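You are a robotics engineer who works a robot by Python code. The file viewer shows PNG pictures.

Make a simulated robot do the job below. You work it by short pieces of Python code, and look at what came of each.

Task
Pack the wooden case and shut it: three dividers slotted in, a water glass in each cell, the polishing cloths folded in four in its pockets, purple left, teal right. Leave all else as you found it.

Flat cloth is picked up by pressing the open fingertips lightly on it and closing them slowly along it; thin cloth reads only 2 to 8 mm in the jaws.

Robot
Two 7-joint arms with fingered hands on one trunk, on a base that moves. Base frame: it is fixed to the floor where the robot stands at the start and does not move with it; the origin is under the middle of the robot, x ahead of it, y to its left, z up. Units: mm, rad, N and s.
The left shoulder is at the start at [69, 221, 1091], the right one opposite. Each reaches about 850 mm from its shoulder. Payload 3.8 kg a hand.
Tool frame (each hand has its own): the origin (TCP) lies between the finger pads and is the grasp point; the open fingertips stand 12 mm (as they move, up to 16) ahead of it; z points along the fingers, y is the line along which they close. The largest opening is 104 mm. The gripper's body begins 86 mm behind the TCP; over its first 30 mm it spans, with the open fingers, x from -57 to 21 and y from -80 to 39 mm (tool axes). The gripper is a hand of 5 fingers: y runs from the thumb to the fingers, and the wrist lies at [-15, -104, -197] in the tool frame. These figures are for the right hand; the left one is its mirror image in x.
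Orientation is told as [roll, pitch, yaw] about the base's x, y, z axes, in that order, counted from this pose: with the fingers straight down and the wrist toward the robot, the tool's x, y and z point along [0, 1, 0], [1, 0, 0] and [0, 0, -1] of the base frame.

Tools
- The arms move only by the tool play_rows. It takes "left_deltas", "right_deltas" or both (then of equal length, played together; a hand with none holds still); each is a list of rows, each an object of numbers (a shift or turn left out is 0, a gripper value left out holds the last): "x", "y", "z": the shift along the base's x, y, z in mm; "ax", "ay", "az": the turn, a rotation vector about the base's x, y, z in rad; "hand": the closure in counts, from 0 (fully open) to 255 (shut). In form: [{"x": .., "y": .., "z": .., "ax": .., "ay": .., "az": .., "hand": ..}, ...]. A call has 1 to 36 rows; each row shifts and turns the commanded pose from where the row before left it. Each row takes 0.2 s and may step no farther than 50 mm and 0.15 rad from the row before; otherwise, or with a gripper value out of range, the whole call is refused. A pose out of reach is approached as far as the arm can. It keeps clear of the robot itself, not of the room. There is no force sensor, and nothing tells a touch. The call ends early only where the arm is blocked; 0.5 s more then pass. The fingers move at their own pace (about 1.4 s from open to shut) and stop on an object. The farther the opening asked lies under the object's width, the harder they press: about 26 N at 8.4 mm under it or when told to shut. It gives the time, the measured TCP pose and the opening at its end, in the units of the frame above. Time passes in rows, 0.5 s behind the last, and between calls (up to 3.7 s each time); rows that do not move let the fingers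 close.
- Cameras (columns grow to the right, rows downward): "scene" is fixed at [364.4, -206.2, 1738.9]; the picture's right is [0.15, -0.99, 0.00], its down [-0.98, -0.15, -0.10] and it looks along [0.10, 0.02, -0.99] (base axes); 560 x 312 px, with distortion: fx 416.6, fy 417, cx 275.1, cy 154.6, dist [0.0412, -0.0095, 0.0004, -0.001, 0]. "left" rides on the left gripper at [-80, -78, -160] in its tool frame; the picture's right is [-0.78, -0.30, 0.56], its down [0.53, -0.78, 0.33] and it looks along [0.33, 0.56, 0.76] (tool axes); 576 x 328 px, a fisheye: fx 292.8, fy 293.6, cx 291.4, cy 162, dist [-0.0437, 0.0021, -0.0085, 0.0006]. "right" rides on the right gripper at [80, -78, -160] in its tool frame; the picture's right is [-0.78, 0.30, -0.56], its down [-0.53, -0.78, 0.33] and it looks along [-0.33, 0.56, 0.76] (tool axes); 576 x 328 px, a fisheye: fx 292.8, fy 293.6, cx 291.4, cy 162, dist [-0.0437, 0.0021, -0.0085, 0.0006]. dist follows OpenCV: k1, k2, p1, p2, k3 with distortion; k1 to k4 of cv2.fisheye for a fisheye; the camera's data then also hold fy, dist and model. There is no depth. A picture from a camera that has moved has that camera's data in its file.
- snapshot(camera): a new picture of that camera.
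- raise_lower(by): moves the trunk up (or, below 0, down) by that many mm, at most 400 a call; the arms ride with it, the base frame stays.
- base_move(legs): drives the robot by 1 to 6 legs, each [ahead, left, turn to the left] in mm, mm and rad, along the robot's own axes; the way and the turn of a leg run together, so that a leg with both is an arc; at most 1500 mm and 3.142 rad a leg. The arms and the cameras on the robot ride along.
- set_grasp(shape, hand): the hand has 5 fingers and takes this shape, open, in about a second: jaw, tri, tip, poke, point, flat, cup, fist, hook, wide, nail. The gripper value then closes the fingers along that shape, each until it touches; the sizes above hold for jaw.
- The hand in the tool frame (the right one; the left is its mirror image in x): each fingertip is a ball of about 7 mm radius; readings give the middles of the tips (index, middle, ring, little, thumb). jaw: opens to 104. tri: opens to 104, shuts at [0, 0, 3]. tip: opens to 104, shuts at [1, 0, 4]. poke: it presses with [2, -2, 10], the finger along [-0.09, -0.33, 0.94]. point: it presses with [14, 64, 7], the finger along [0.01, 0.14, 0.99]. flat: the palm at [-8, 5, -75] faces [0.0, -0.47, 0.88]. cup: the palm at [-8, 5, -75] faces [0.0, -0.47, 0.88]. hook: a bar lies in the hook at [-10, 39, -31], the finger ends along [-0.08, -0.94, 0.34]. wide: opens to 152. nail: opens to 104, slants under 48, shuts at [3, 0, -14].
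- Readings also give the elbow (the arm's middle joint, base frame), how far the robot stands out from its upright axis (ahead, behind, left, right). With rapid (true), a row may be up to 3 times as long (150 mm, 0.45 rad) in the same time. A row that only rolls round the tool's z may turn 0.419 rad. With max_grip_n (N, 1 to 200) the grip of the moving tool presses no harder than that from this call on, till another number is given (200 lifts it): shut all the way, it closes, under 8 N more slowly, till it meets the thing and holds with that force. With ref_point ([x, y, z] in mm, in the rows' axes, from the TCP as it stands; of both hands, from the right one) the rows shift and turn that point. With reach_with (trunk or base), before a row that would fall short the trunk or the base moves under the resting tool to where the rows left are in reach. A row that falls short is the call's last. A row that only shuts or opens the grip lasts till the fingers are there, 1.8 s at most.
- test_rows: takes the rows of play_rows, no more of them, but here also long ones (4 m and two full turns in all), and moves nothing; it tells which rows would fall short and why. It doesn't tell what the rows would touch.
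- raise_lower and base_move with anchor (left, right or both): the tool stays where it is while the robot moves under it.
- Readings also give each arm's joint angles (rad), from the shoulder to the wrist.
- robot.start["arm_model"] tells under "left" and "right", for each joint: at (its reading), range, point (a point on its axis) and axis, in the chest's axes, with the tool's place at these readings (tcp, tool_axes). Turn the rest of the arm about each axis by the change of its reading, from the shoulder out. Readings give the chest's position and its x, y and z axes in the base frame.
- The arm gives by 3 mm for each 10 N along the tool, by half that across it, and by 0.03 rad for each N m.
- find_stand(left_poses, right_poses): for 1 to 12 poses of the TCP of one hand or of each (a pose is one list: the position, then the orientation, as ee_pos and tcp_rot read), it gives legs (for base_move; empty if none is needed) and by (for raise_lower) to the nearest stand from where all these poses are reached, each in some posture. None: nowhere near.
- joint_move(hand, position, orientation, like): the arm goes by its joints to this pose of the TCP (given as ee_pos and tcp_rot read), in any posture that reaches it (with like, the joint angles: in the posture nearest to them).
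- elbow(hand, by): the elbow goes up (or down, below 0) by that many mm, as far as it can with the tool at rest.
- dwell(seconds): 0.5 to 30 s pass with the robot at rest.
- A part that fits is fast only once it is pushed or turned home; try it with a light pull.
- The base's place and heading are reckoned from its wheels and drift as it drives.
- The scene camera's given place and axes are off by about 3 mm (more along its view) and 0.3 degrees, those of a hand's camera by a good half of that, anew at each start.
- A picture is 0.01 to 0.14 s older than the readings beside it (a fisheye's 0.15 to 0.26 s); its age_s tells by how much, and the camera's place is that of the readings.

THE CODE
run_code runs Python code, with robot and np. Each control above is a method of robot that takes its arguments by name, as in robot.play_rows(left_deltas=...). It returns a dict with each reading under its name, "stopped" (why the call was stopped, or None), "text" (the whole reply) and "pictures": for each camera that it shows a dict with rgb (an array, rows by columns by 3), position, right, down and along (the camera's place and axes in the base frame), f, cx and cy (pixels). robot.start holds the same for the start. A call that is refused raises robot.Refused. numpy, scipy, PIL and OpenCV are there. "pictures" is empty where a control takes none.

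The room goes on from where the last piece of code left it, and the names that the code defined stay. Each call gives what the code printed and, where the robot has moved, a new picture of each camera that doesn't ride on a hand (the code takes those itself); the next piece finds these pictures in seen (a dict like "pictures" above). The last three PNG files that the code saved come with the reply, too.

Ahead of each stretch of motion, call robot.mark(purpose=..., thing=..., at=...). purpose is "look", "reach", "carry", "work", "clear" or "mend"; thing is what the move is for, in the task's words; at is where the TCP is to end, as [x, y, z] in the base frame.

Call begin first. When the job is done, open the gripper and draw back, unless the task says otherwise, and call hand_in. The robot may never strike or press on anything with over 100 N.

Request:
begin()

```text
The code runs in /workdir/runs/start0.
time_s: 0.0
left_ee_pos: [460.5, -28.0, 992.3]
left_tcp_rot: [-0.001, 0.0, 0.0]
left_width: 103.9
left_shape: jaw
left_fingertips: [[-6.1, 57.7, 3.2], [10.7, 59.2, 3.7], [27.5, 60.0, -0.3], [42.8, 56.5, -18.8], [-0.5, -58.8, 1.8]]
left_joint angles: [1.534, 0.283, -1.063, 2.012, 0.81, -2.011, 1.323]
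left_elbow: [352.5, 276.5, 1036.0]
right_ee_pos: [368.1, -390.7, 988.4]
right_tcp_rot: [0.0, 0.0, -0.001]
right_width: 103.5
right_shape: jaw
right_fingertips: [[5.6, 57.8, 3.1], [-11.1, 58.5, 3.3], [-28.2, 59.5, 0.2], [-43.0, 57.0, -19.0], [0.0, -59.4, 1.2]]
right_joint angles: [1.007, 2.384, -0.74, 2.391, 1.948, -0.709, 0.26]
right_elbow: [-57.1, -435.9, 1244.3]
trunk travel left (down, up): [-175.0, 281.0]
robot x, y, heading: [1.4, -1.4, 0.002]
stands out: [536.0, 316.0, 345.0, 507.0]
chest position: [29.5, 1.0, 1100.1]
chest axes: [[0.9785, 0.0, -0.2061], [0.0, 1.0, 0.0001], [0.2061, -0.0001, 0.9785]]
at 0 s; pictures: scene
```

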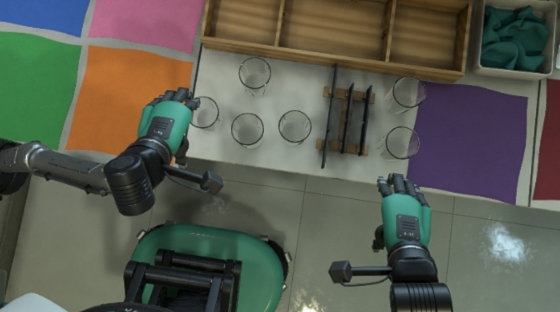

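```python
import numpy as np, cv2, json
from PIL import Image
print(robot.start.keys())
print(robot.start['text'])
print(robot.start['arm_model'])
def save(p,name,s=2):
    im=Image.fromarray(p['rgb']); im=im.resize((im.width*s,im.height*s),Image.LANCZOS); im.save(name)
P={}
for c in ['scene','left','right']:
    r=robot.snapshot(camera=c)
    p=r['pictures'][c]; P[c]=p
    print(c,{k:v for k,v in p.items() if k!='rgb'})
    save(p,c+'.png',3)
```

```text
dict_keys(['stopped', 'text', 'time_s', 'left_ee_pos', 'left_tcp_rot', 'left_width', 'left_shape', 'left_fingertips', 'left_joint angles', 'left_elbow', 'right_ee_pos', 'right_tcp_rot', 'right_width', 'right_shape', 'right_fingertips', 'right_joint angles', 'right_elbow', 'trunk travel left (down, up)', 'robot x, y, heading', 'stands out', 'chest position', 'chest axes', 'pictures', 'arm_model'])
time_s: 0.0
left_ee_pos: [460.5, -28.0, 992.3]
left_tcp_rot: [-0.001, 0.0, 0.0]
left_width: 103.9
left_shape: jaw
left_fingertips: [[-6.1, 57.7, 3.2], [10.7, 59.2, 3.7], [27.5, 60.0, -0.3], [42.8, 56.5, -18.8], [-0.5, -58.8, 1.8]]
left_joint angles: [1.534, 0.283, -1.063, 2.012, 0.81, -2.011, 1.323]
left_elbow: [352.5, 276.5, 1036.0]
right_ee_pos: [368.1, -390.7, 988.4]
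right_tcp_rot: [0.0, 0.0, -0.001]
right_width: 103.5
right_shape: jaw
right_fingertips: [[5.6, 57.8, 3.1], [-11.1, 58.5, 3.3], [-28.2, 59.5, 0.2], [-43.0, 57.0, -19.0], [0.0, -59.4, 1.2]]
right_joint angles: [1.007, 2.384, -0.74, 2.391, 1.948, -0.709, 0.26]
right_elbow: [-57.1, -435.9, 1244.3]
trunk travel left (down, up): [-175.0, 281.0]
robot x, y, heading: [1.4, -1.4, 0.002]
stands out: [536.0, 316.0, 345.0, 507.0]
chest position: [29.5, 1.0, 1100.1]
chest axes: [[0.9785, 0.0, -0.2061], [0.0, 1.0, 0.0001], [0.2061, -0.0001, 0.9785]]
{'left': {'at': [1.53397, 0.28222, -1.06221, 2.01236, 0.80931, -2.0101, 1.32279], 'range': [[-1.15192, 2.96706], [-0.40143, 2.56563], [-2.56563, 2.56563], [0.03491, 2.51327], [-2.86234, 2.86234], [-2.00713, 2.00713], [-3.00197, 3.00197]], 'point': [[39.7, 152.2, 0.2], [39.7, 221.2, 0.2], [123.8, 245.6, -2.9], [327.7, 277.7, 4.0], [338.4, 182.5, 56.1], [299.5, -13.2, 155.8], [341.0, -13.2, 119.6]], 'axis': [[0.0, -1.0, 0.0001], [0.0367, 0.0001, 0.9993], [-0.9598, -0.2785, 0.0352], [0.1035, -0.4678, -0.8778], [0.1743, 0.8774, -0.447], [-0.6374, -0.2455, -0.7304], [-0.7534, 0.0, 0.6575]], 'slides': [False, False, False, False, False, False, False], 'tcp': [442.4, -28.2, -15.7], 'tool_axes': [[-0.0001, 1.0, -0.0001], [0.9786, 0.0001, 0.206], [0.206, 0.0, -0.9786]]}, 'right': {'at': [1.0074, 2.38447, -0.73932, 2.39023, 1.94691, -0.70808, 0.26075], 'range': [[-1.15192, 2.96706], [-0.40143, 2.56563], [-2.56563, 2.56563], [0.03491, 2.51327], [-2.86234, 2.86234], [-2.00713, 2.00713], [-3.00197, 3.00197]], 'point': [[39.7, -152.0, 0.2], [39.7, -221.0, 0.2], [-14.1, -281.2, 34.2], [-116.5, -436.0, 124.8], [-8.5, -442.9, 138.0], [211.3, -405.5, 132.3], [252.7, -405.5, 96.1]], 'axis': [[0.0, -1.0, 0.0001], [-0.5339, -0.0001, -0.8455], [-0.6146, -0.6868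, 0.3882], [-0.0693, 0.5371, 0.8407], [0.9855, 0.1676, -0.0258], [0.1694, -0.9662, 0.1943], [0.7535, -0.0001, -0.6574]], 'slides': [False, False, False, False, False, False, False], 'tcp': [354.2, -390.6, -39.2], 'tool_axes': [[0.0002, 1.0, 0.0], [0.9785, -0.0002, 0.2061], [0.2061, 0.0, -0.9785]]}}
scene {'position': array([ 364.4, -206.2, 1738.9]), 'right': array([ 0.1499, -0.9887,  0.    ]), 'down': array([-0.9834, -0.1491, -0.1036]), 'along': array([ 0.1024,  0.0155, -0.9946]), 'f': 416.6, 'cx': 275.1, 'cy': 154.6, 'fy': 417.0, 'dist': array([ 0.0412, -0.0095,  0.0004, -0.001 ,  0.    ]), 'model': 'radial', 'age_s': 0.028}
left {'position': array([ 382.9, -109.5, 1152.5]), 'right': array([-0.2965, -0.7758, -0.557 ]), 'down': array([-0.7766,  0.5353, -0.3321]), 'along': array([ 0.5559,  0.3341, -0.7612]), 'f': 292.8, 'cx': 291.4, 'cy': 162.0, 'fy': 293.6, 'dist': array([-0.0437,  0.0021, -0.0085,  0.0006]), 'model': 'fisheye', 'age_s': 0.224}
right {'position': array([ 291.2, -310.5, 1147.1]), 'right': array([ 0.2949, -0.7762,  0.5574]), 'down': array([-0.777 , -0.5343, -0.3329]), 'along': array([ 0.5562, -0.3349, -0.7606]), 'f': 292.8, 'cx': 291.4, 'cy': 162.0, 'fy': 293.6, 'dist': array([-0.0437,  0.0021, -0.0085,  0.0006]), 'model': 'fisheye', 'age_s': 0.171}
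at 0 s; pictures: scene.png, left.png, right.png
```

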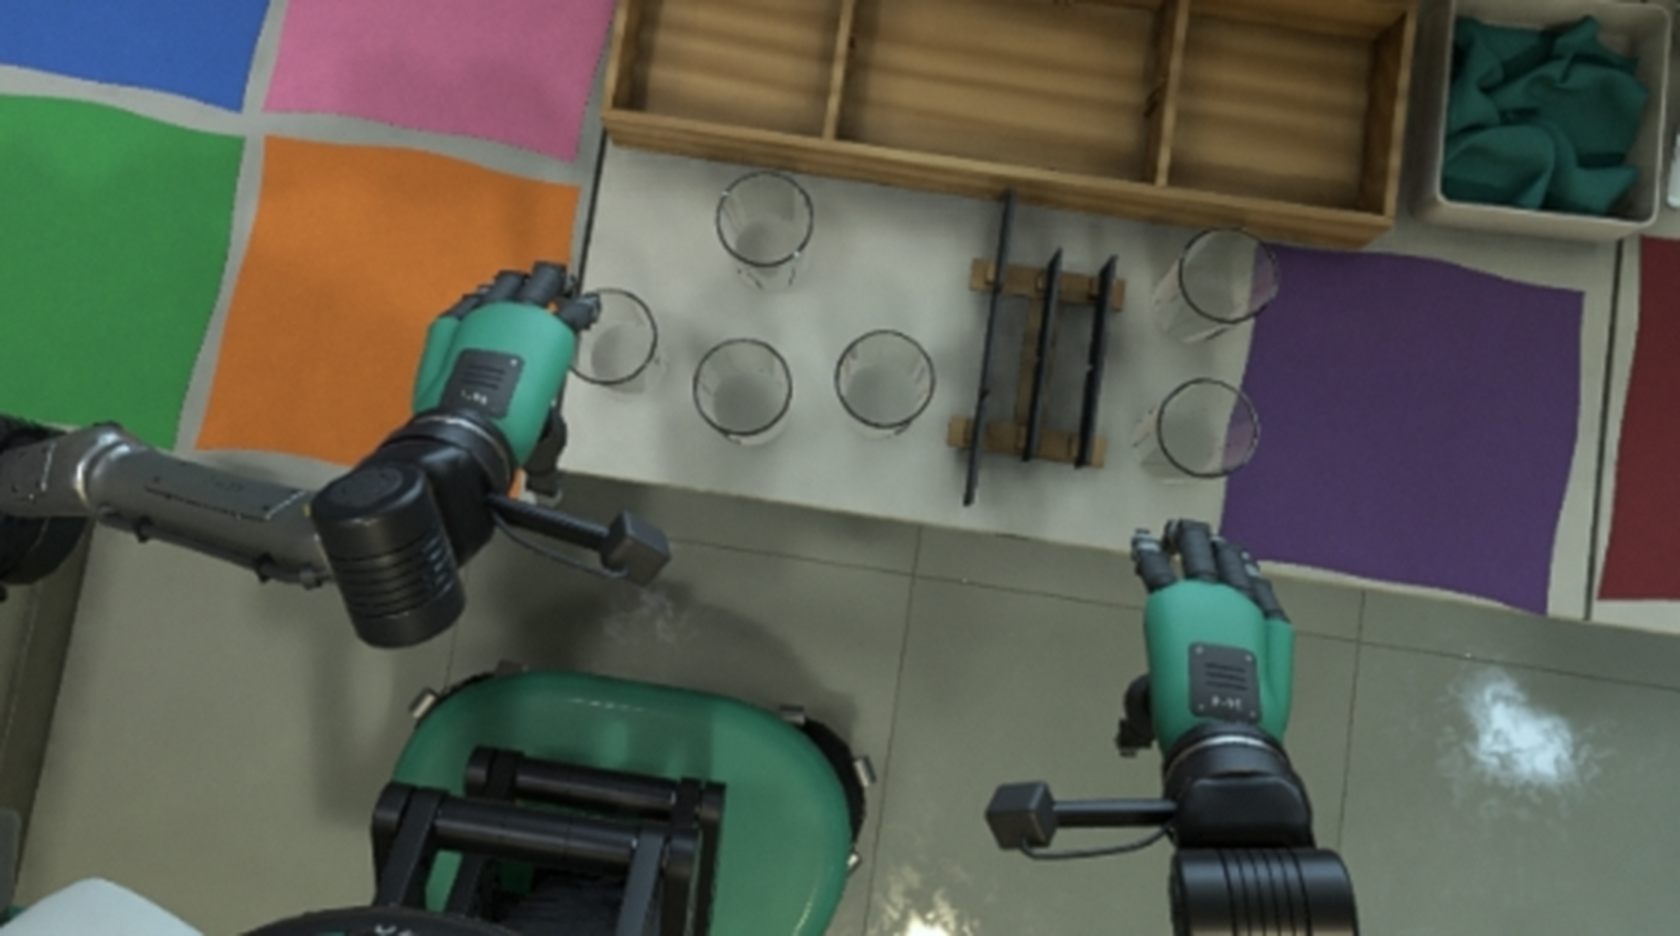

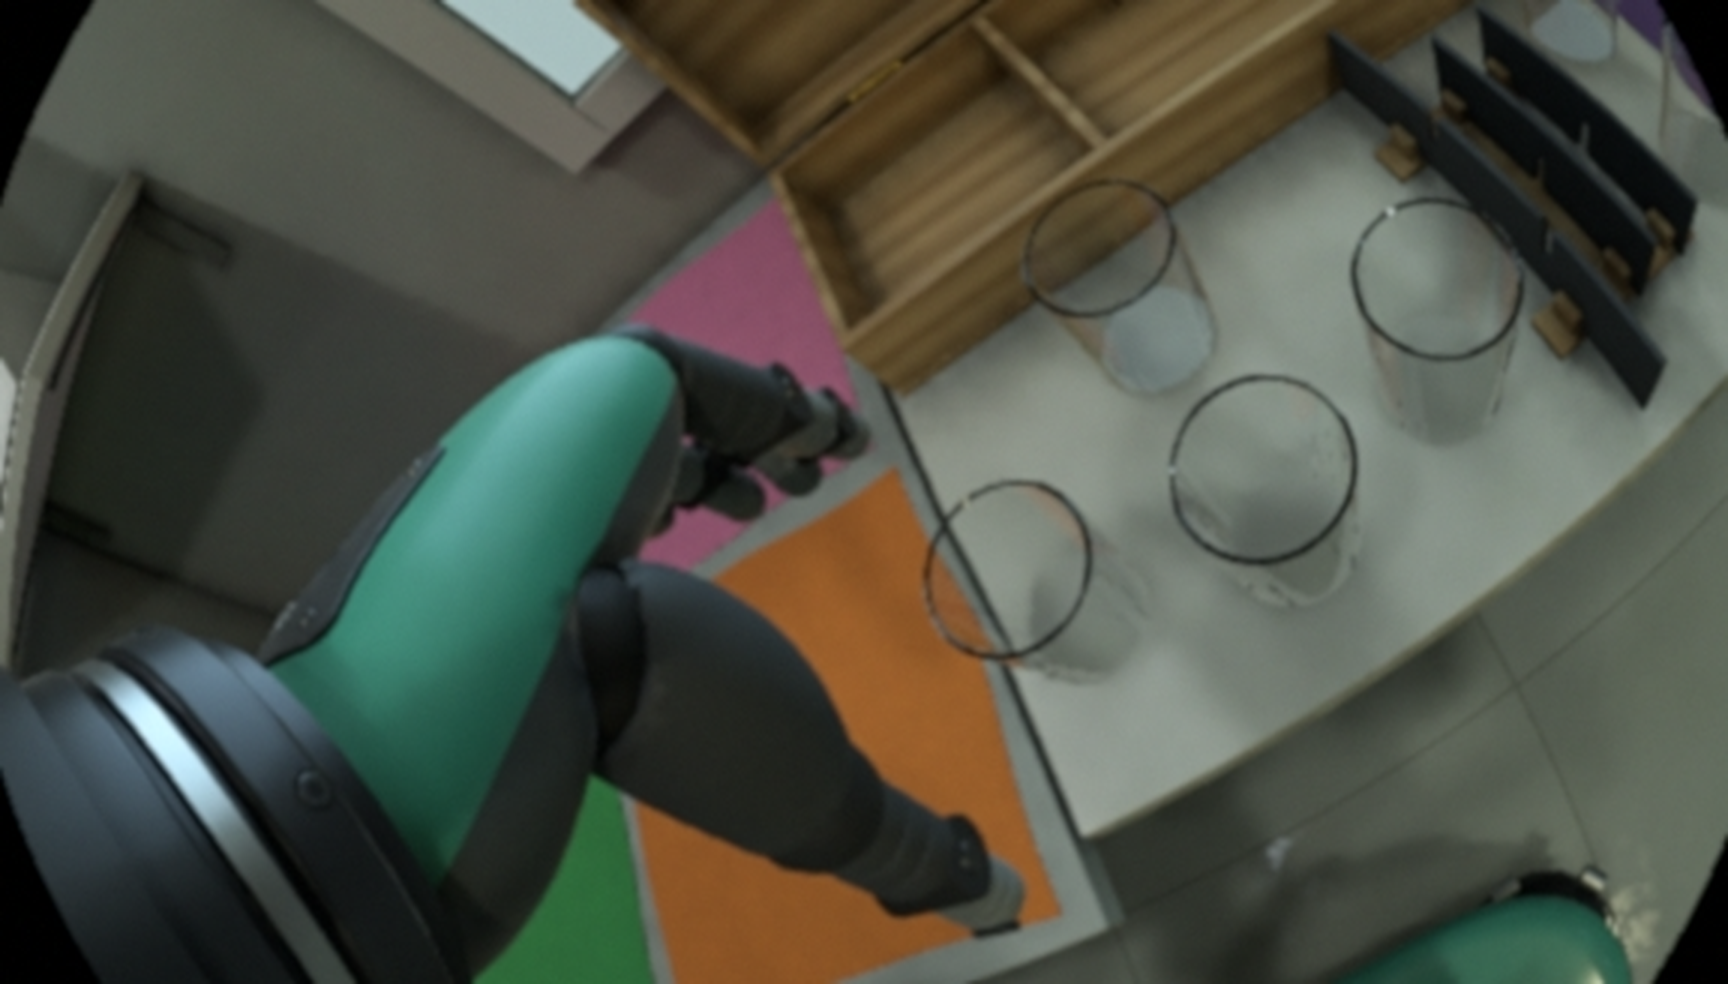

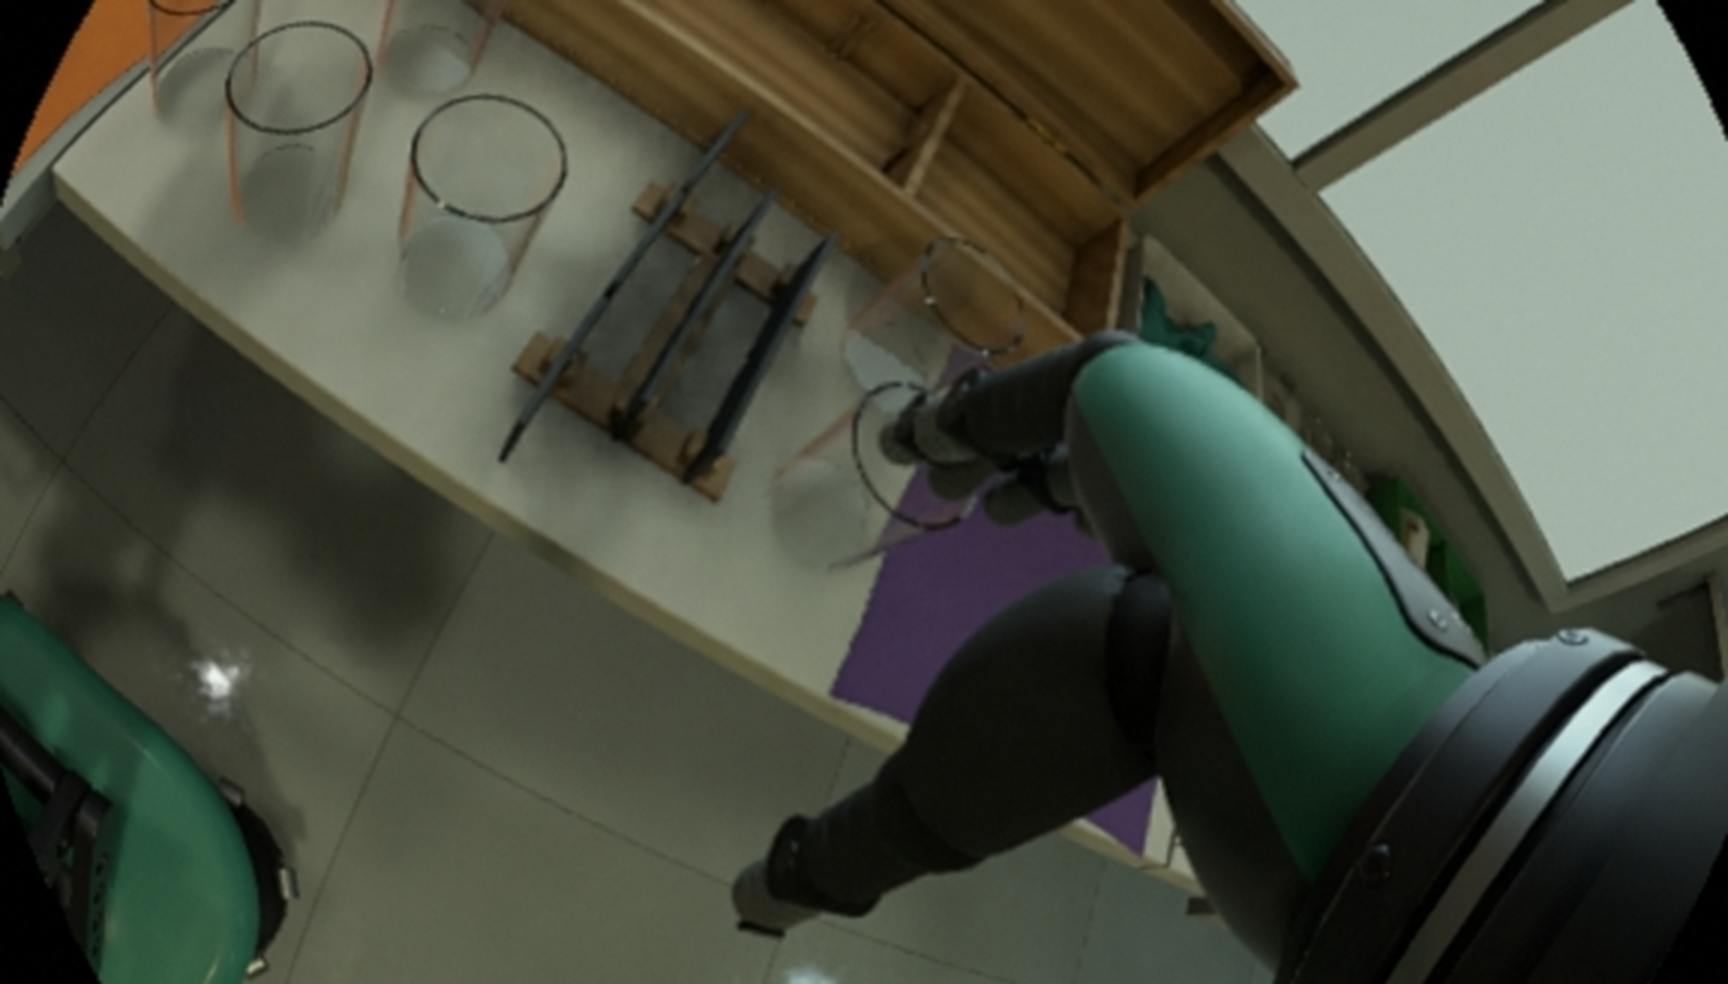

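```python
def ray(p,u,v):
    K=np.array([[p['f'],0,p['cx']],[0,p['fy'],p['cy']],[0,0,1.]])
    pt=np.array([[[u,v]]],float)
    if p['model']=='fisheye':
        xd=(u-p['cx'])/p['f']; yd=(v-p['cy'])/p['fy']; td=np.hypot(xd,yd); k=p['dist']; t=td
        for _ in range(30):
            t-= (t*(1+k[0]*t**2+k[1]*t**4+k[2]*t**6+k[3]*t**8)-td)/(1+3*k[0]*t**2+5*k[1]*t**4+7*k[2]*t**6+9*k[3]*t**8)
        s=np.sin(t)/max(td,1e-9); c=np.array([xd*s,yd*s,np.cos(t)])
    else:
        q=cv2.undistortPoints(pt,K,np.array(p['dist']))[0,0]; c=np.array([q[0],q[1],1.])
    d=c[0]*p['right']+c[1]*p['down']+c[2]*p['along']
    return np.array(p['position'],float),d/np.linalg.norm(d)
def proj(p,X):
    X=np.atleast_2d(np.array(X,float))-p['position']
    c=np.stack([X@p['right'],X@p['down'],X@p['along']],1)
    if p['model']=='fisheye':
        r=np.hypot(c[:,0],c[:,1]); t=np.arctan2(r,c[:,2]); k=p['dist']
        td=t*(1+k[0]*t**2+k[1]*t**4+k[2]*t**6+k[3]*t**8)
        x=c[:,0]/np.maximum(r,1e-9)*td; y=c[:,1]/np.maximum(r,1e-9)*td
    else:
        a=c[:,0]/c[:,2]; b=c[:,1]/c[:,2]; r2=a*a+b*b; k1,k2,p1,p2,k3=p['dist']
        g=1+k1*r2+k2*r2**2+k3*r2**3
        x=a*g+2*p1*a*b+p2*(r2+2*a*a); y=b*g+p1*(r2+2*b*b)+2*p2*a*b
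    return np.stack([p['f']*x+p['cx'],p['fy']*y+p['cy']],1)
def onz(p,u,v,z):
    o,d=ray(p,u,v); return o+d*(z-o[2])/d[2]
def tri(*obs):
    A=np.zeros((3,3)); b=np.zeros(3); R=[]
    for p,u,v in obs:
        o,d=ray(p,u,v); M=np.eye(3)-np.outer(d,d); A+=M; b+=M@o; R.append((M,o))
    X=np.linalg.solve(A,b)
    return np.round(X,1),[round(float(np.linalg.norm(M@(X-o))),1) for M,o in R]
def S(u,v,s=3): return ((u+.5)/s-.5,(v+.5)/s-.5)
def o3(p,u,v,s=3): return (p,)+S(u,v,s)
from PIL import ImageDraw
def crop(p,u0,v0,u1,v1,name,s=8,grid=10,gain=1.0,pts=None,gamma=1.0):
    a=p['rgb'][v0:v1,u0:u1].astype(float)/255
    a=np.clip((a**gamma)*gain,0,1)
    im=Image.fromarray((a*255).astype(np.uint8)).resize(((u1-u0)*s,(v1-v0)*s),Image.BICUBIC)
    d=ImageDraw.Draw(im)
    if grid:
        for u in range((u0//grid+1)*grid,u1,grid):
            x=(u-u0+.5)*s; d.line([(x,0),(x,8)],fill=(255,255,0)); d.text((x+2,8),str(u),fill=(255,255,0))
        for v in range((v0//grid+1)*grid,v1,grid):
            y=(v-v0+.5)*s; d.line([(0,y),(8,y)],fill=(255,255,0)); d.text((10,y-5),str(v),fill=(255,255,0))
    if pts is not None:
        for q in pts:
            x=(q[0]-u0+.5)*s; y=(q[1]-v0+.5)*s
            d.ellipse([x-1.5,y-1.5,x+1.5,y+1.5],fill=(255,0,0))
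    im.save(name)
P0=dict(P)
sc,L,R=P['scene'],P['left'],P['right']
print('table corner',tri(o3(L,1088,835),o3(R,55,172),o3(sc,561,470)))
print('purple corner',tri(o3(R,831,695),o3(sc,1218,556)))
print('long div near top',tri(o3(L,1664,361),o3(R,503,458),o3(sc,968,503)))
print('long div far top',tri(o3(L,1331,35),o3(R,745,114),o3(sc,1011,190)))
print('s1 far top',tri(o3(L,1436,36),o3(R,772,193),o3(sc,1059,249)))
print('s2 far top',tri(o3(L,1480,8),o3(R,833,236),o3(sc,1114,257)))
print('case FL top',tri(o3(L,843,345),o3(sc,603,117)))
print('glass',tri(o3(L,1263,468),o3(R,298,77),o3(sc,742,386)))
print('glass',tri(o3(L,1437,277),o3(R,489,157),o3(sc,885,379)))
crop(sc,190,0,380,110,'a.png',8,gain=1.3)
crop(sc,370,0,560,110,'b.png',8,gain=1.4)
crop(sc,290,50,430,180,'c.png',8,gain=1.4)
```

```text
table corner (array([430.5,  12.8, 782. ]), [4.9, 1.2, 3.9])
purple corner (array([ 440.9, -495.4,  775.1]), [3.7, 3.7])
long div near top (array([ 446.9, -300.2,  819.6]), [8.8, 8.4, 0.9])
long div far top (array([ 682.9, -295.2,  833.2]), [3.1, 1.4, 2.6])
s1 far top (array([ 642.3, -335.7,  834.8]), [3.1, 3.6, 2.6])
s2 far top (array([ 644. , -376.2,  832.8]), [3.0, 2.6, 3.6])
case FL top (array([682. ,   7.8, 856.5]), [1.6, 1.6])
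glass (array([ 501.5, -124.2,  867.8]), [2.3, 1.0, 1.7])
glass (array([ 521.9, -222.1,  868.8]), [2.9, 1.2, 2.9])
at 0 s; pictures: a.png, b.png, c.png
```

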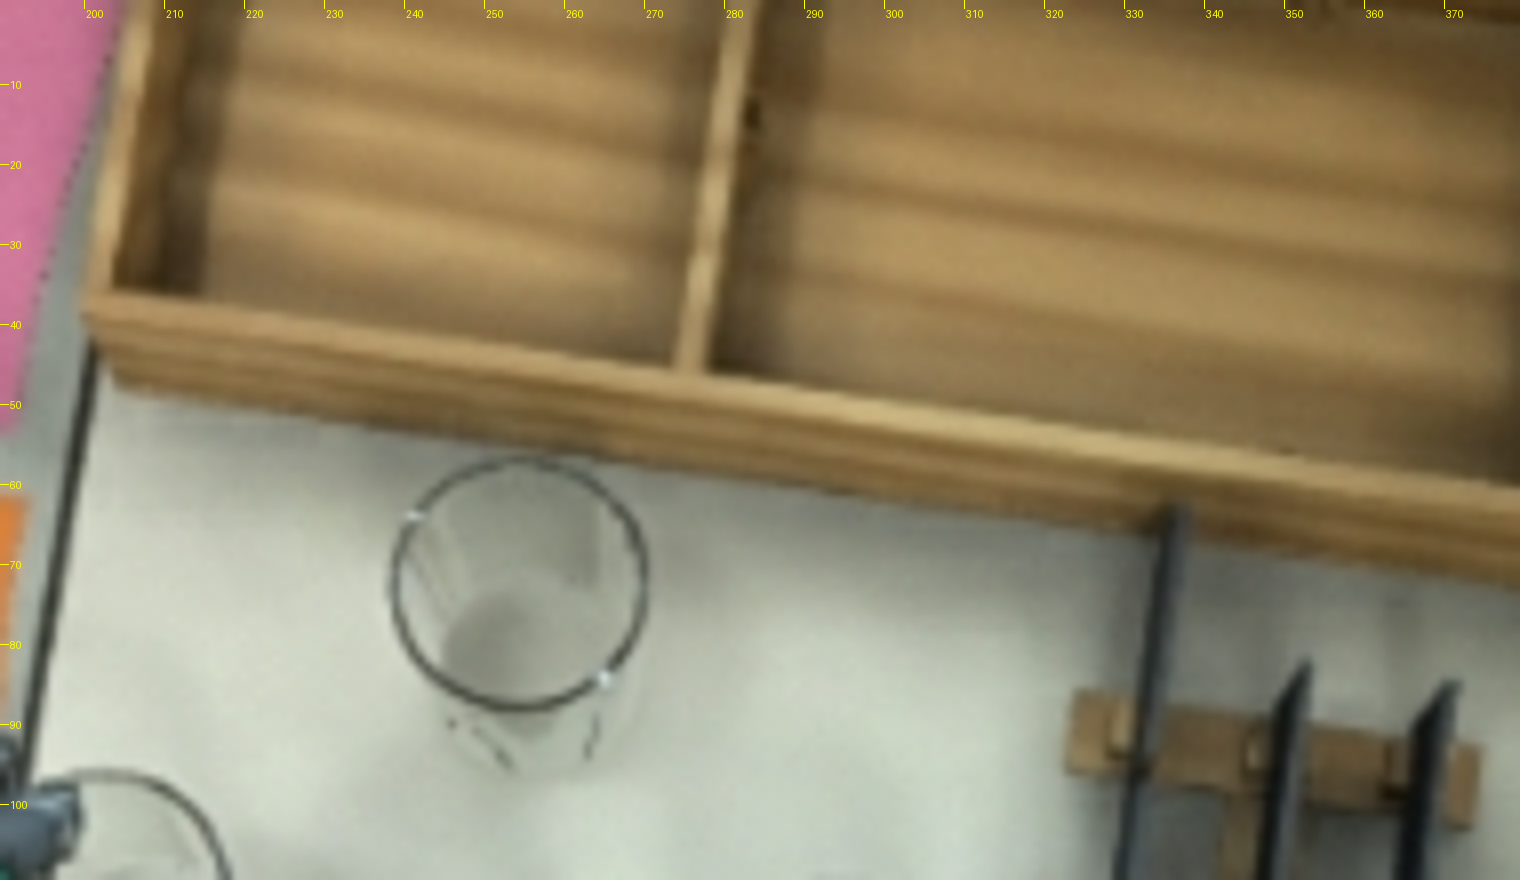

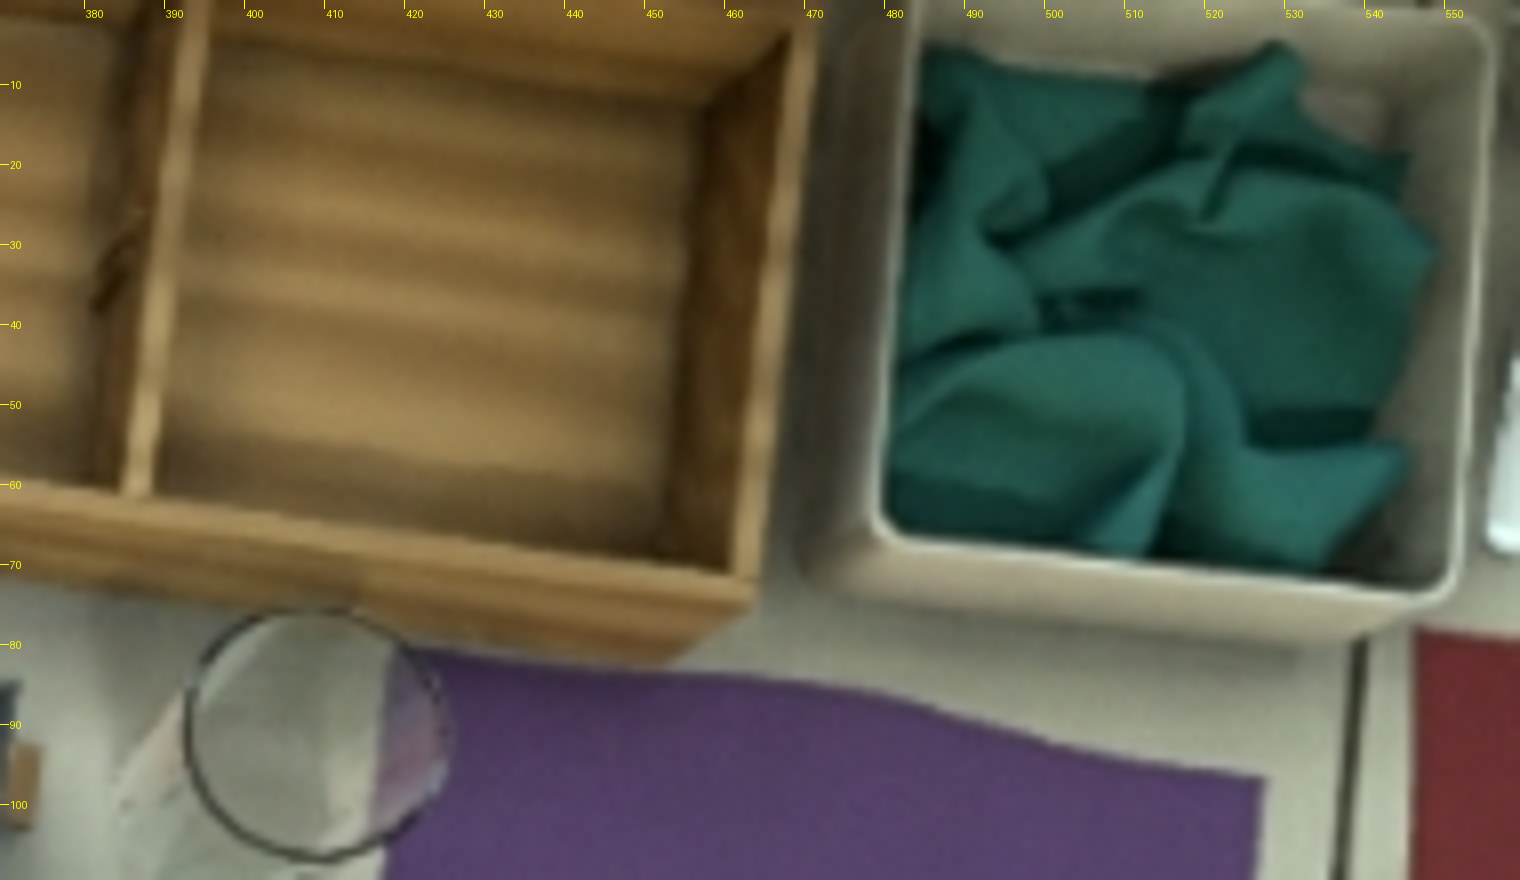

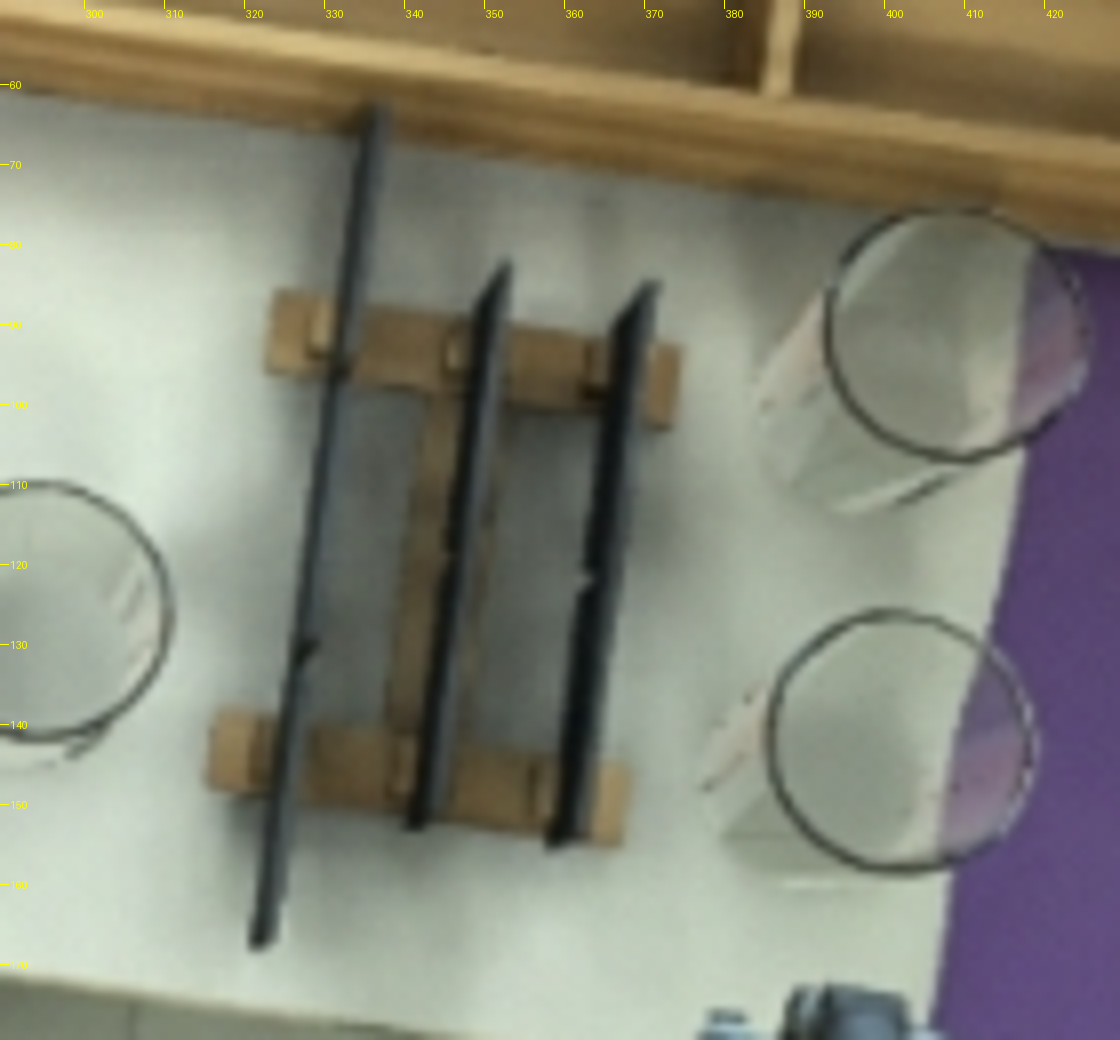

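```python
crop(L,430,0,576,145,'a.png',8,gain=1.6,gamma=0.7)
crop(R,150,20,300,175,'b.png',8,gain=1.6,gamma=0.7)
crop(R,200,0,450,130,'c.png',6,gain=1.6,gamma=0.8)
```

```text
at 0 s; pictures: a.png, b.png, c.png
```

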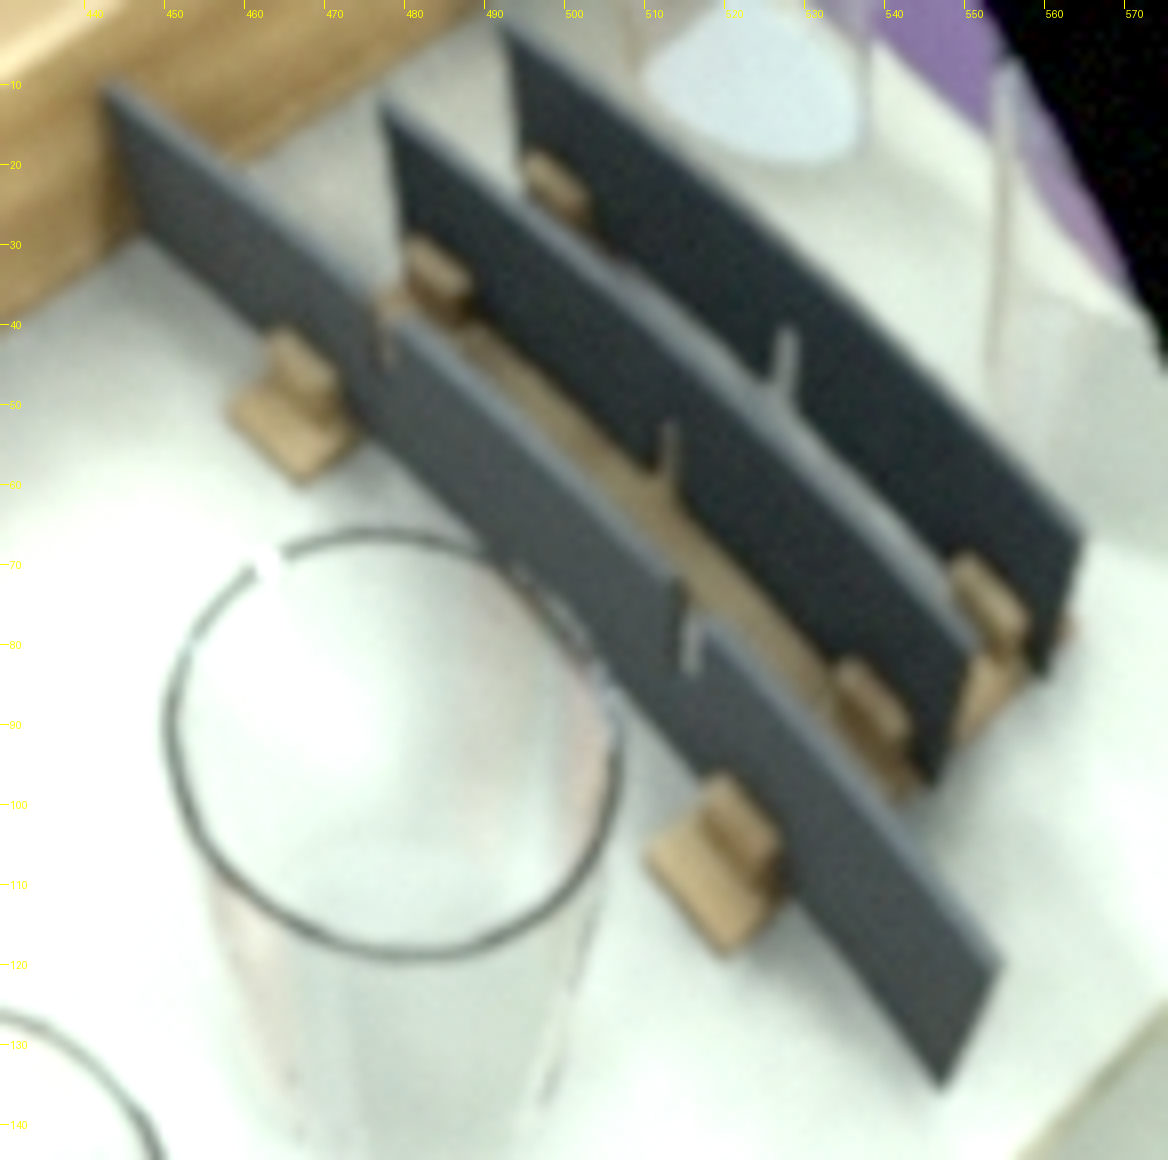

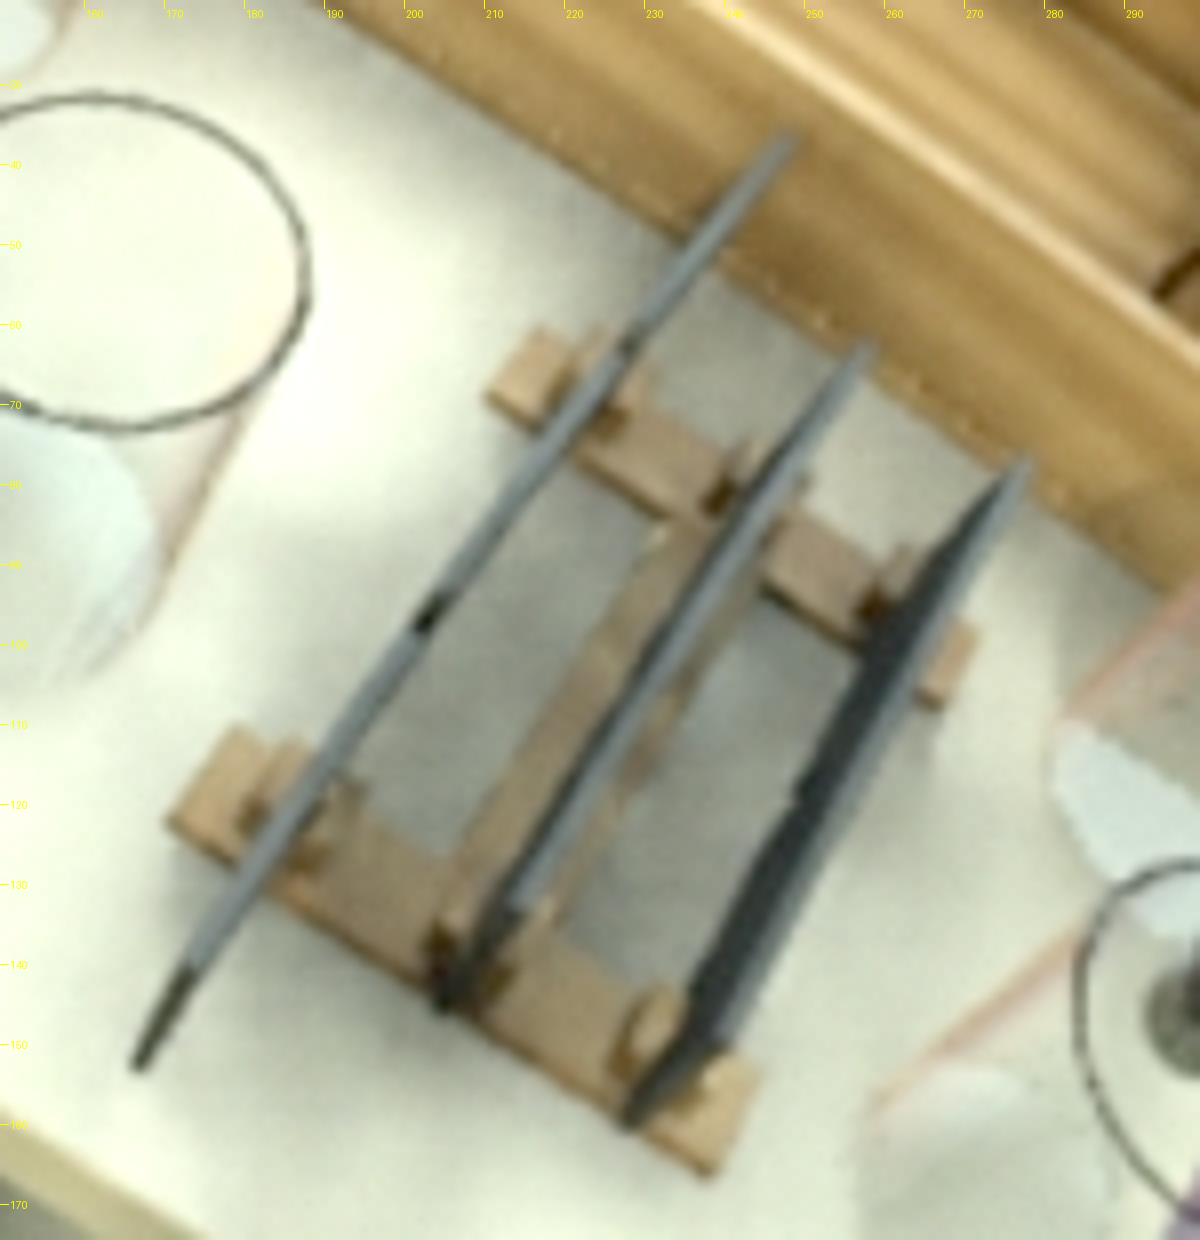

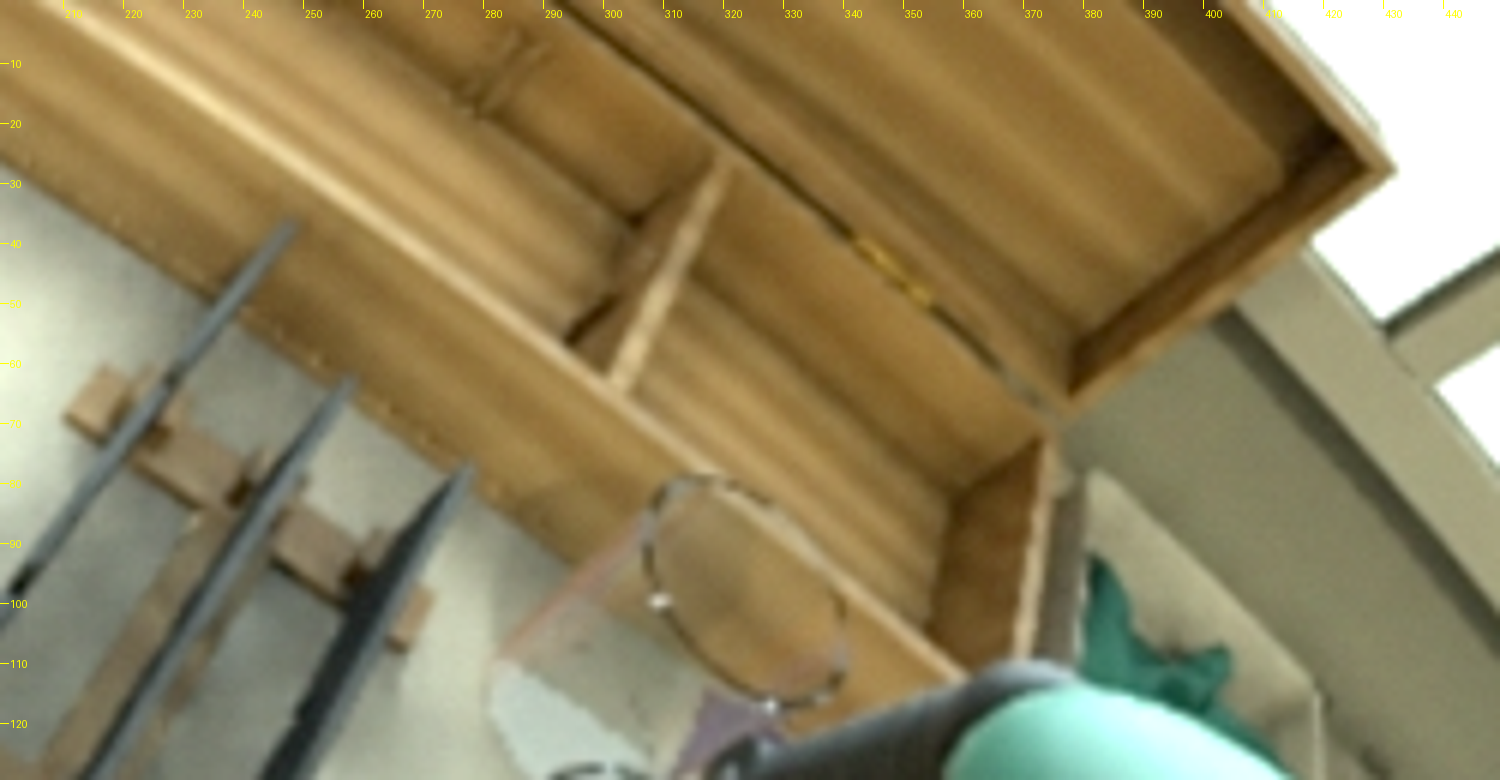

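```python
def C(p,u0,v0,s): return lambda x,y:(p,u0+x/s-.5,v0+y/s-.5)
l=C(L,430,0,8); r=C(R,150,20,8); s_=C(sc,290,50,8); r2=C(R,200,0,6); sa=C(sc,190,0,8); sb=C(sc,370,0,8)
T={}
T['Lfar']=(l(110,86),r(791,138),s_(378,105))
T['Lslotfar']=(l(385,302),r(630,342),s_(338,368))
T['Lslotnear']=(l(695,602),r(430,612),s_(305,648))
T['Lnear']=(l(1000,963),r(188,968),s_(266,928))
T['Lnearbot']=(l(942,1088),r(136,1070))
T['1far']=(l(383,98),r(868,345),s_(507,262))
T['1near']=(l(975,645),r(513,912),s_(427,808))
T['1nearbot']=(l(935,787),r(443,1012))
T['2far']=(l(504,24),r(1027,463),s_(652,284))
T['2near']=(l(1085,535),r(715,1042),s_(575,830))
T['2nearbot']=(l(1043,678),r(628,1128))
T['partR front']=(r2(620,392),sb(138,495))
T['partL front']=(o3(L,1100,144),sa(692,373))
T['case FL']=(o3(L,845,345),sa(85,310))
T['case FLbot']=(o3(L,898,395),sa(118,388))
T['case BR inner']=(r2(1040,432),sb(795,35))
T['case BR inner floor']=(r2(950,495),sb(705,105))
T['rackNL']=(l(728,955),r(168,822),s_(208,790))
T['rackFL']=(l(230,408),r(540,328),s_(275,290))
for k,v in T.items(): print(k,tri(*v))
for nm,o in dict(lidTR=r2(1392,170),lidBR=r2(1065,412),partRback=r2(728,155),hinge=r2(893,270)).items():
    oo,d=ray(*o); print(nm,'y=-550:',oo+d*(-550-oo[1])/d[1],' z=855:',onz(*o,855))
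for nm,o in dict(caseFR=sb(757,595),caseFRin=sb(735,577),caseFLin=sa(110,290),pl=sa(692,373),plfar=sa(740,0),pr=sb(138,495),prfar=sb(197,0),caseLfar=sa(138,0),caseRfar=sb(805,20),BL=o3(L,773,173),plback=o3(L,982,20),tubFL=sb(872,540),tubFR=sb(1455,605),tubBR=sb(1495,20)).items():
    print(nm,onz(*o,855).round(1))
for nm,o in dict(p1=o3(sc,1218,556),p2=o3(sc,1547,612),p3=o3(sc,1585,292),p4=sb(392,645),tabedge=o3(sc,1590,619),tabedge2=o3(sc,1622,240),red=o3(sc,1598,598),red2=o3(sc,1641,237),org=o3(sc,578,186),org2=o3(sc,265,137),org3=o3(sc,195,449),tab=o3(sc,561,470)).items():
    print(nm,onz(*o,778).round(1))
```

```text
Lfar (array([ 682.6, -295. ,  835.8]), [2.9, 1.7, 2.4])
Lslotfar (array([ 606.9, -295.8,  834.3]), [2.2, 1.7, 0.9])
Lslotnear (array([ 528.3, -297. ,  833.2]), [1.3, 1.0, 1.4])
Lnear (array([ 450.5, -297.7,  832.2]), [1.9, 1.5, 1.1])
Lnearbot (array([ 452.1, -297.2,  786.8]), [1.2, 1.2])
1far (array([ 643.7, -335.4,  835.5]), [2.5, 2.5, 3.3])
1near (array([ 490. , -336.1,  833.6]), [2.5, 1.8, 1.6])
1nearbot (array([ 493. , -337.3,  787.5]), [0.9, 0.9])
2far (array([ 644.9, -375.8,  833.3]), [2.7, 2.0, 4.0])
2near (array([ 490.2, -375.8,  834.2]), [2.5, 2.2, 2.5])
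2nearbot (array([ 493.5, -376.4,  788.8]), [0.9, 0.9])
partR front (array([ 696.7, -401.4,  845.6]), [2.7, 2.7])
partL front (array([ 694. , -155.4,  850.7]), [3.2, 3.2])
case FL (array([683.9,   8.9, 853.7]), [0.6, 0.6])
case FLbot (array([680.7,   9.9, 802.3]), [2.4, 2.4])
case BR inner (array([ 853.6, -560.4,  844.8]), [6.2, 6.2])
case BR inner floor (array([ 857.3, -559.9,  792.2]), [4.5, 4.5])
rackNL (array([ 492.8, -278.5,  788.3]), [2.8, 1.3, 3.2])
rackFL (array([ 639.1, -277.3,  789.9]), [2.2, 1.9, 2.4])
lidTR y=-550: [ 857.87603412 -550.         1022.89150247]  z=855: [1623.84690305 -873.72998338  855.        ]
lidBR y=-550: [ 846.45822518 -550.          862.26006836]  z=855: [ 860.61077975 -556.10443333  855.        ]
partRback y=-550: [1887.38652188 -550.          289.43859652]  z=855: [ 834.8248864  -392.06826192  855.        ]
hinge y=-550: [1148.38803501 -550.          699.13342459]  z=855: [ 850.13595364 -466.66778983  855.        ]
caseFR [ 689.8 -569.9  855. ]
caseFRin [ 693.9 -563.5  855. ]
caseFLin [690.2   2.1 855. ]
pl [ 691.3 -158.7  855. ]
plfar [ 797.8 -156.1  855. ]
pr [ 693.2 -402.1  855. ]
prfar [ 833.9 -400.3  855. ]
caseLfar [772.4   7.9 855. ]
caseRfar [ 851.6 -564.8  855. ]
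BL [846.8   9.9 855. ]
plback [ 839.6 -153.   855. ]
tubFL [ 709.3 -598.5  855. ]
tubFR [ 713.5 -752.4  855. ]
tubBR [ 877.1 -747.9  855. ]
p1 [ 439.  -497.9  778. ]
p2 [ 434.7 -746.1  778. ]
p3 [ 684.4 -752.1  778. ]
p4 [ 687.8 -498.3  778. ]
tabedge [ 434.4 -778.   778. ]
tabedge2 [ 729.5 -776.1  778. ]
red [ 451.  -782.5  778. ]
red2 [ 733.9 -790.1  778. ]
org [652.3  35.3 778. ]
org2 [653.2 283.5 778. ]
org3 [403.  288.4 778. ]
tab [428.7  10.4 778. ]
at 0 s; pictures: none, as the robot has not moved
```

```python
from scipy.spatial.transform import Rotation as Rot, Slerp
from scipy.optimize import least_squares, minimize
from scipy import ndimage as ndi
R0=np.array([[0,1,0],[1,0,0],[0,0,-1.]]).T
def RM(rpy): return Rot.from_euler('xyz',rpy).as_matrix()@R0
def RPY(M): return Rot.from_matrix(M@R0.T).as_euler('xyz')
def gray(p): return p['rgb'].astype(float).mean(2)
def samp(g,uv): return ndi.map_coordinates(g,[uv[:,1],uv[:,0]],order=1,mode='nearest')
def ringfit(p,c,z,r=33.5,fixr=False):
    g=gray(p); a=np.linspace(0,2*np.pi,90,endpoint=False)
    def f(q):
        rr=r if fixr else q[2]
        def ring(k): return samp(g,proj(p,np.c_[q[0]+k*np.cos(a),q[1]+k*np.sin(a),np.full(90,z)]))
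        return np.mean(np.clip(ring(rr)-0.5*(ring(rr+3.5)+ring(rr-3.5)),-40,10))
    best=min(((f([c[0]+dx,c[1]+dy,r]),dx,dy) for dx in np.arange(-6,6.1,1) for dy in np.arange(-6,6.1,1)))
    o=minimize(f,[c[0]+best[1],c[1]+best[2],r],method='Nelder-Mead',options=dict(initial_simplex=np.array([c[0]+best[1],c[1]+best[2],r])+np.r_[np.zeros((1,3)),np.eye(3)]))
    return o.x.round(1),round(o.fun,1)
G=[]
for uv in [(610,335),(764,218),(742,386),(885,379),(1228,275),(1207,428)]:
    c=onz(*o3(sc,*uv),868); G.append(ringfit(sc,c,868)[0])
    print(c.round(1),ringfit(sc,c,868),ringfit(L,c,868),ringfit(R,c,868))
for z in (100,200,300): print(z,onz(*o3(sc,600,672),z).round(),onz(*o3(sc,790,712),z).round(), onz(*o3(sc,870,770),z).round(),onz(*o3(sc,420,700),z).round())
print('base front',tri(o3(L,1598,880),o3(sc,793,714)),tri(o3(L,1500,890),o3(sc,512,666)),tri(o3(R,230,793),o3(sc,793,714)),tri(o3(R,288,882),o3(sc,865,770)))
h=np.pi/2
print(robot.find_stand(right_poses=[[567,-297,822,0,0,h],[567,-376,822,0,0,h],[772,-280,822,0,0,0],[772,-241,822,0,0,h],[772,-319,900,0,0,h],[811,-358,865,0,0,h/2]]))
print(robot.find_stand(right_poses=[[567,-297,822,0,0,h],[567,-376,822,0,0,h],[772,-280,822,0,0,0],[772,-241,822,0,0,h],[772,-319,900,0,0,h],[811,-358,865,0,0,h/2]],left_poses=[[811,-202,865,0,0,-h/2],[811,-280,865,0,0,-h/2],[520,-30,855,0,0,-h/2]]))
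```

```text
[522.3 -27.7 868. ] (array([521.1, -26.8,  32.9]), np.float64(-27.5)) (array([526.1, -22.6,  33.9]), np.float64(-33.6)) (array([522.6, -24.8,  33.6]), np.float64(-11.0))
[ 622.4 -122.1  868. ] (array([ 622. , -122.4,   33.5]), np.float64(-30.9)) (array([ 628.5, -119.3,   34.1]), np.float64(-20.4)) (array([ 611.4, -122. ,   33.1]), np.float64(-2.2))
[ 500.3 -125.5  868. ] (array([ 499.9, -125.4,   33.4]), np.float64(-38.3)) (array([ 504.5, -122.7,   33.6]), np.float64(-38.8)) (array([ 501.4, -123.1,   33.3]), np.float64(-37.6))
[ 520.4 -224.5  868. ] (array([ 520.6, -224.1,   33.6]), np.float64(-39.0)) (array([ 525.8, -221.5,   34.1]), np.float64(-31.1)) (array([ 522.7, -220.9,   33.6]), np.float64(-39.0))
[ 630.4 -454.   868. ] (array([ 630.8, -453.3,   33.8]), np.float64(-21.4)) (array([ 630. , -455.7,   33. ]), np.float64(-0.5)) (array([ 635.2, -447. ,   33.7]), np.float64(-7.7))
[ 519.7 -452.5  868. ] (array([ 519.7, -451.4,   33.3]), np.float64(-27.3)) (array([ 519.1, -453.7,   31.2]), np.float64(-1.7)) (array([ 523.5, -447. ,   33.6]), np.float64(-19.7))
100 [223.  68. 100.] [ 210. -182.  100.] [ 153. -295.  100.] [155. 290. 100.]
200 [232.  51. 200.] [ 219. -184.  200.] [ 166. -290.  200.] [168. 260. 200.]
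300 [241.  35. 300.] [ 228. -185.  300.] [ 179. -284.  300.] [180. 229. 300.]
base front (array([ 264.2, -196.2,  644.9]), [5.3, 5.3]) (array([ 356.4,  -95.9, 1229.4]), [39.5, 39.5]) (array([ 219.3, -188.2,  209.5]), [1.2, 1.2]) (array([ 172.1, -282.1,  233.5]), [2.9, 2.9])
{'stopped': None, 'text': 'legs: [[225.0, -150.0, 0.0]]\nby: 0.0', 'legs': [[225.0, -150.0, 0.0]], 'by': 0.0, 'pictures': {}}
{'stopped': None, 'text': 'legs: [[225.0, -300.0, 0.0]]\nby: 100.0', 'legs': [[225.0, -300.0, 0.0]], 'by': 100.0, 'pictures': {}}
at 0 s; pictures: scene
```

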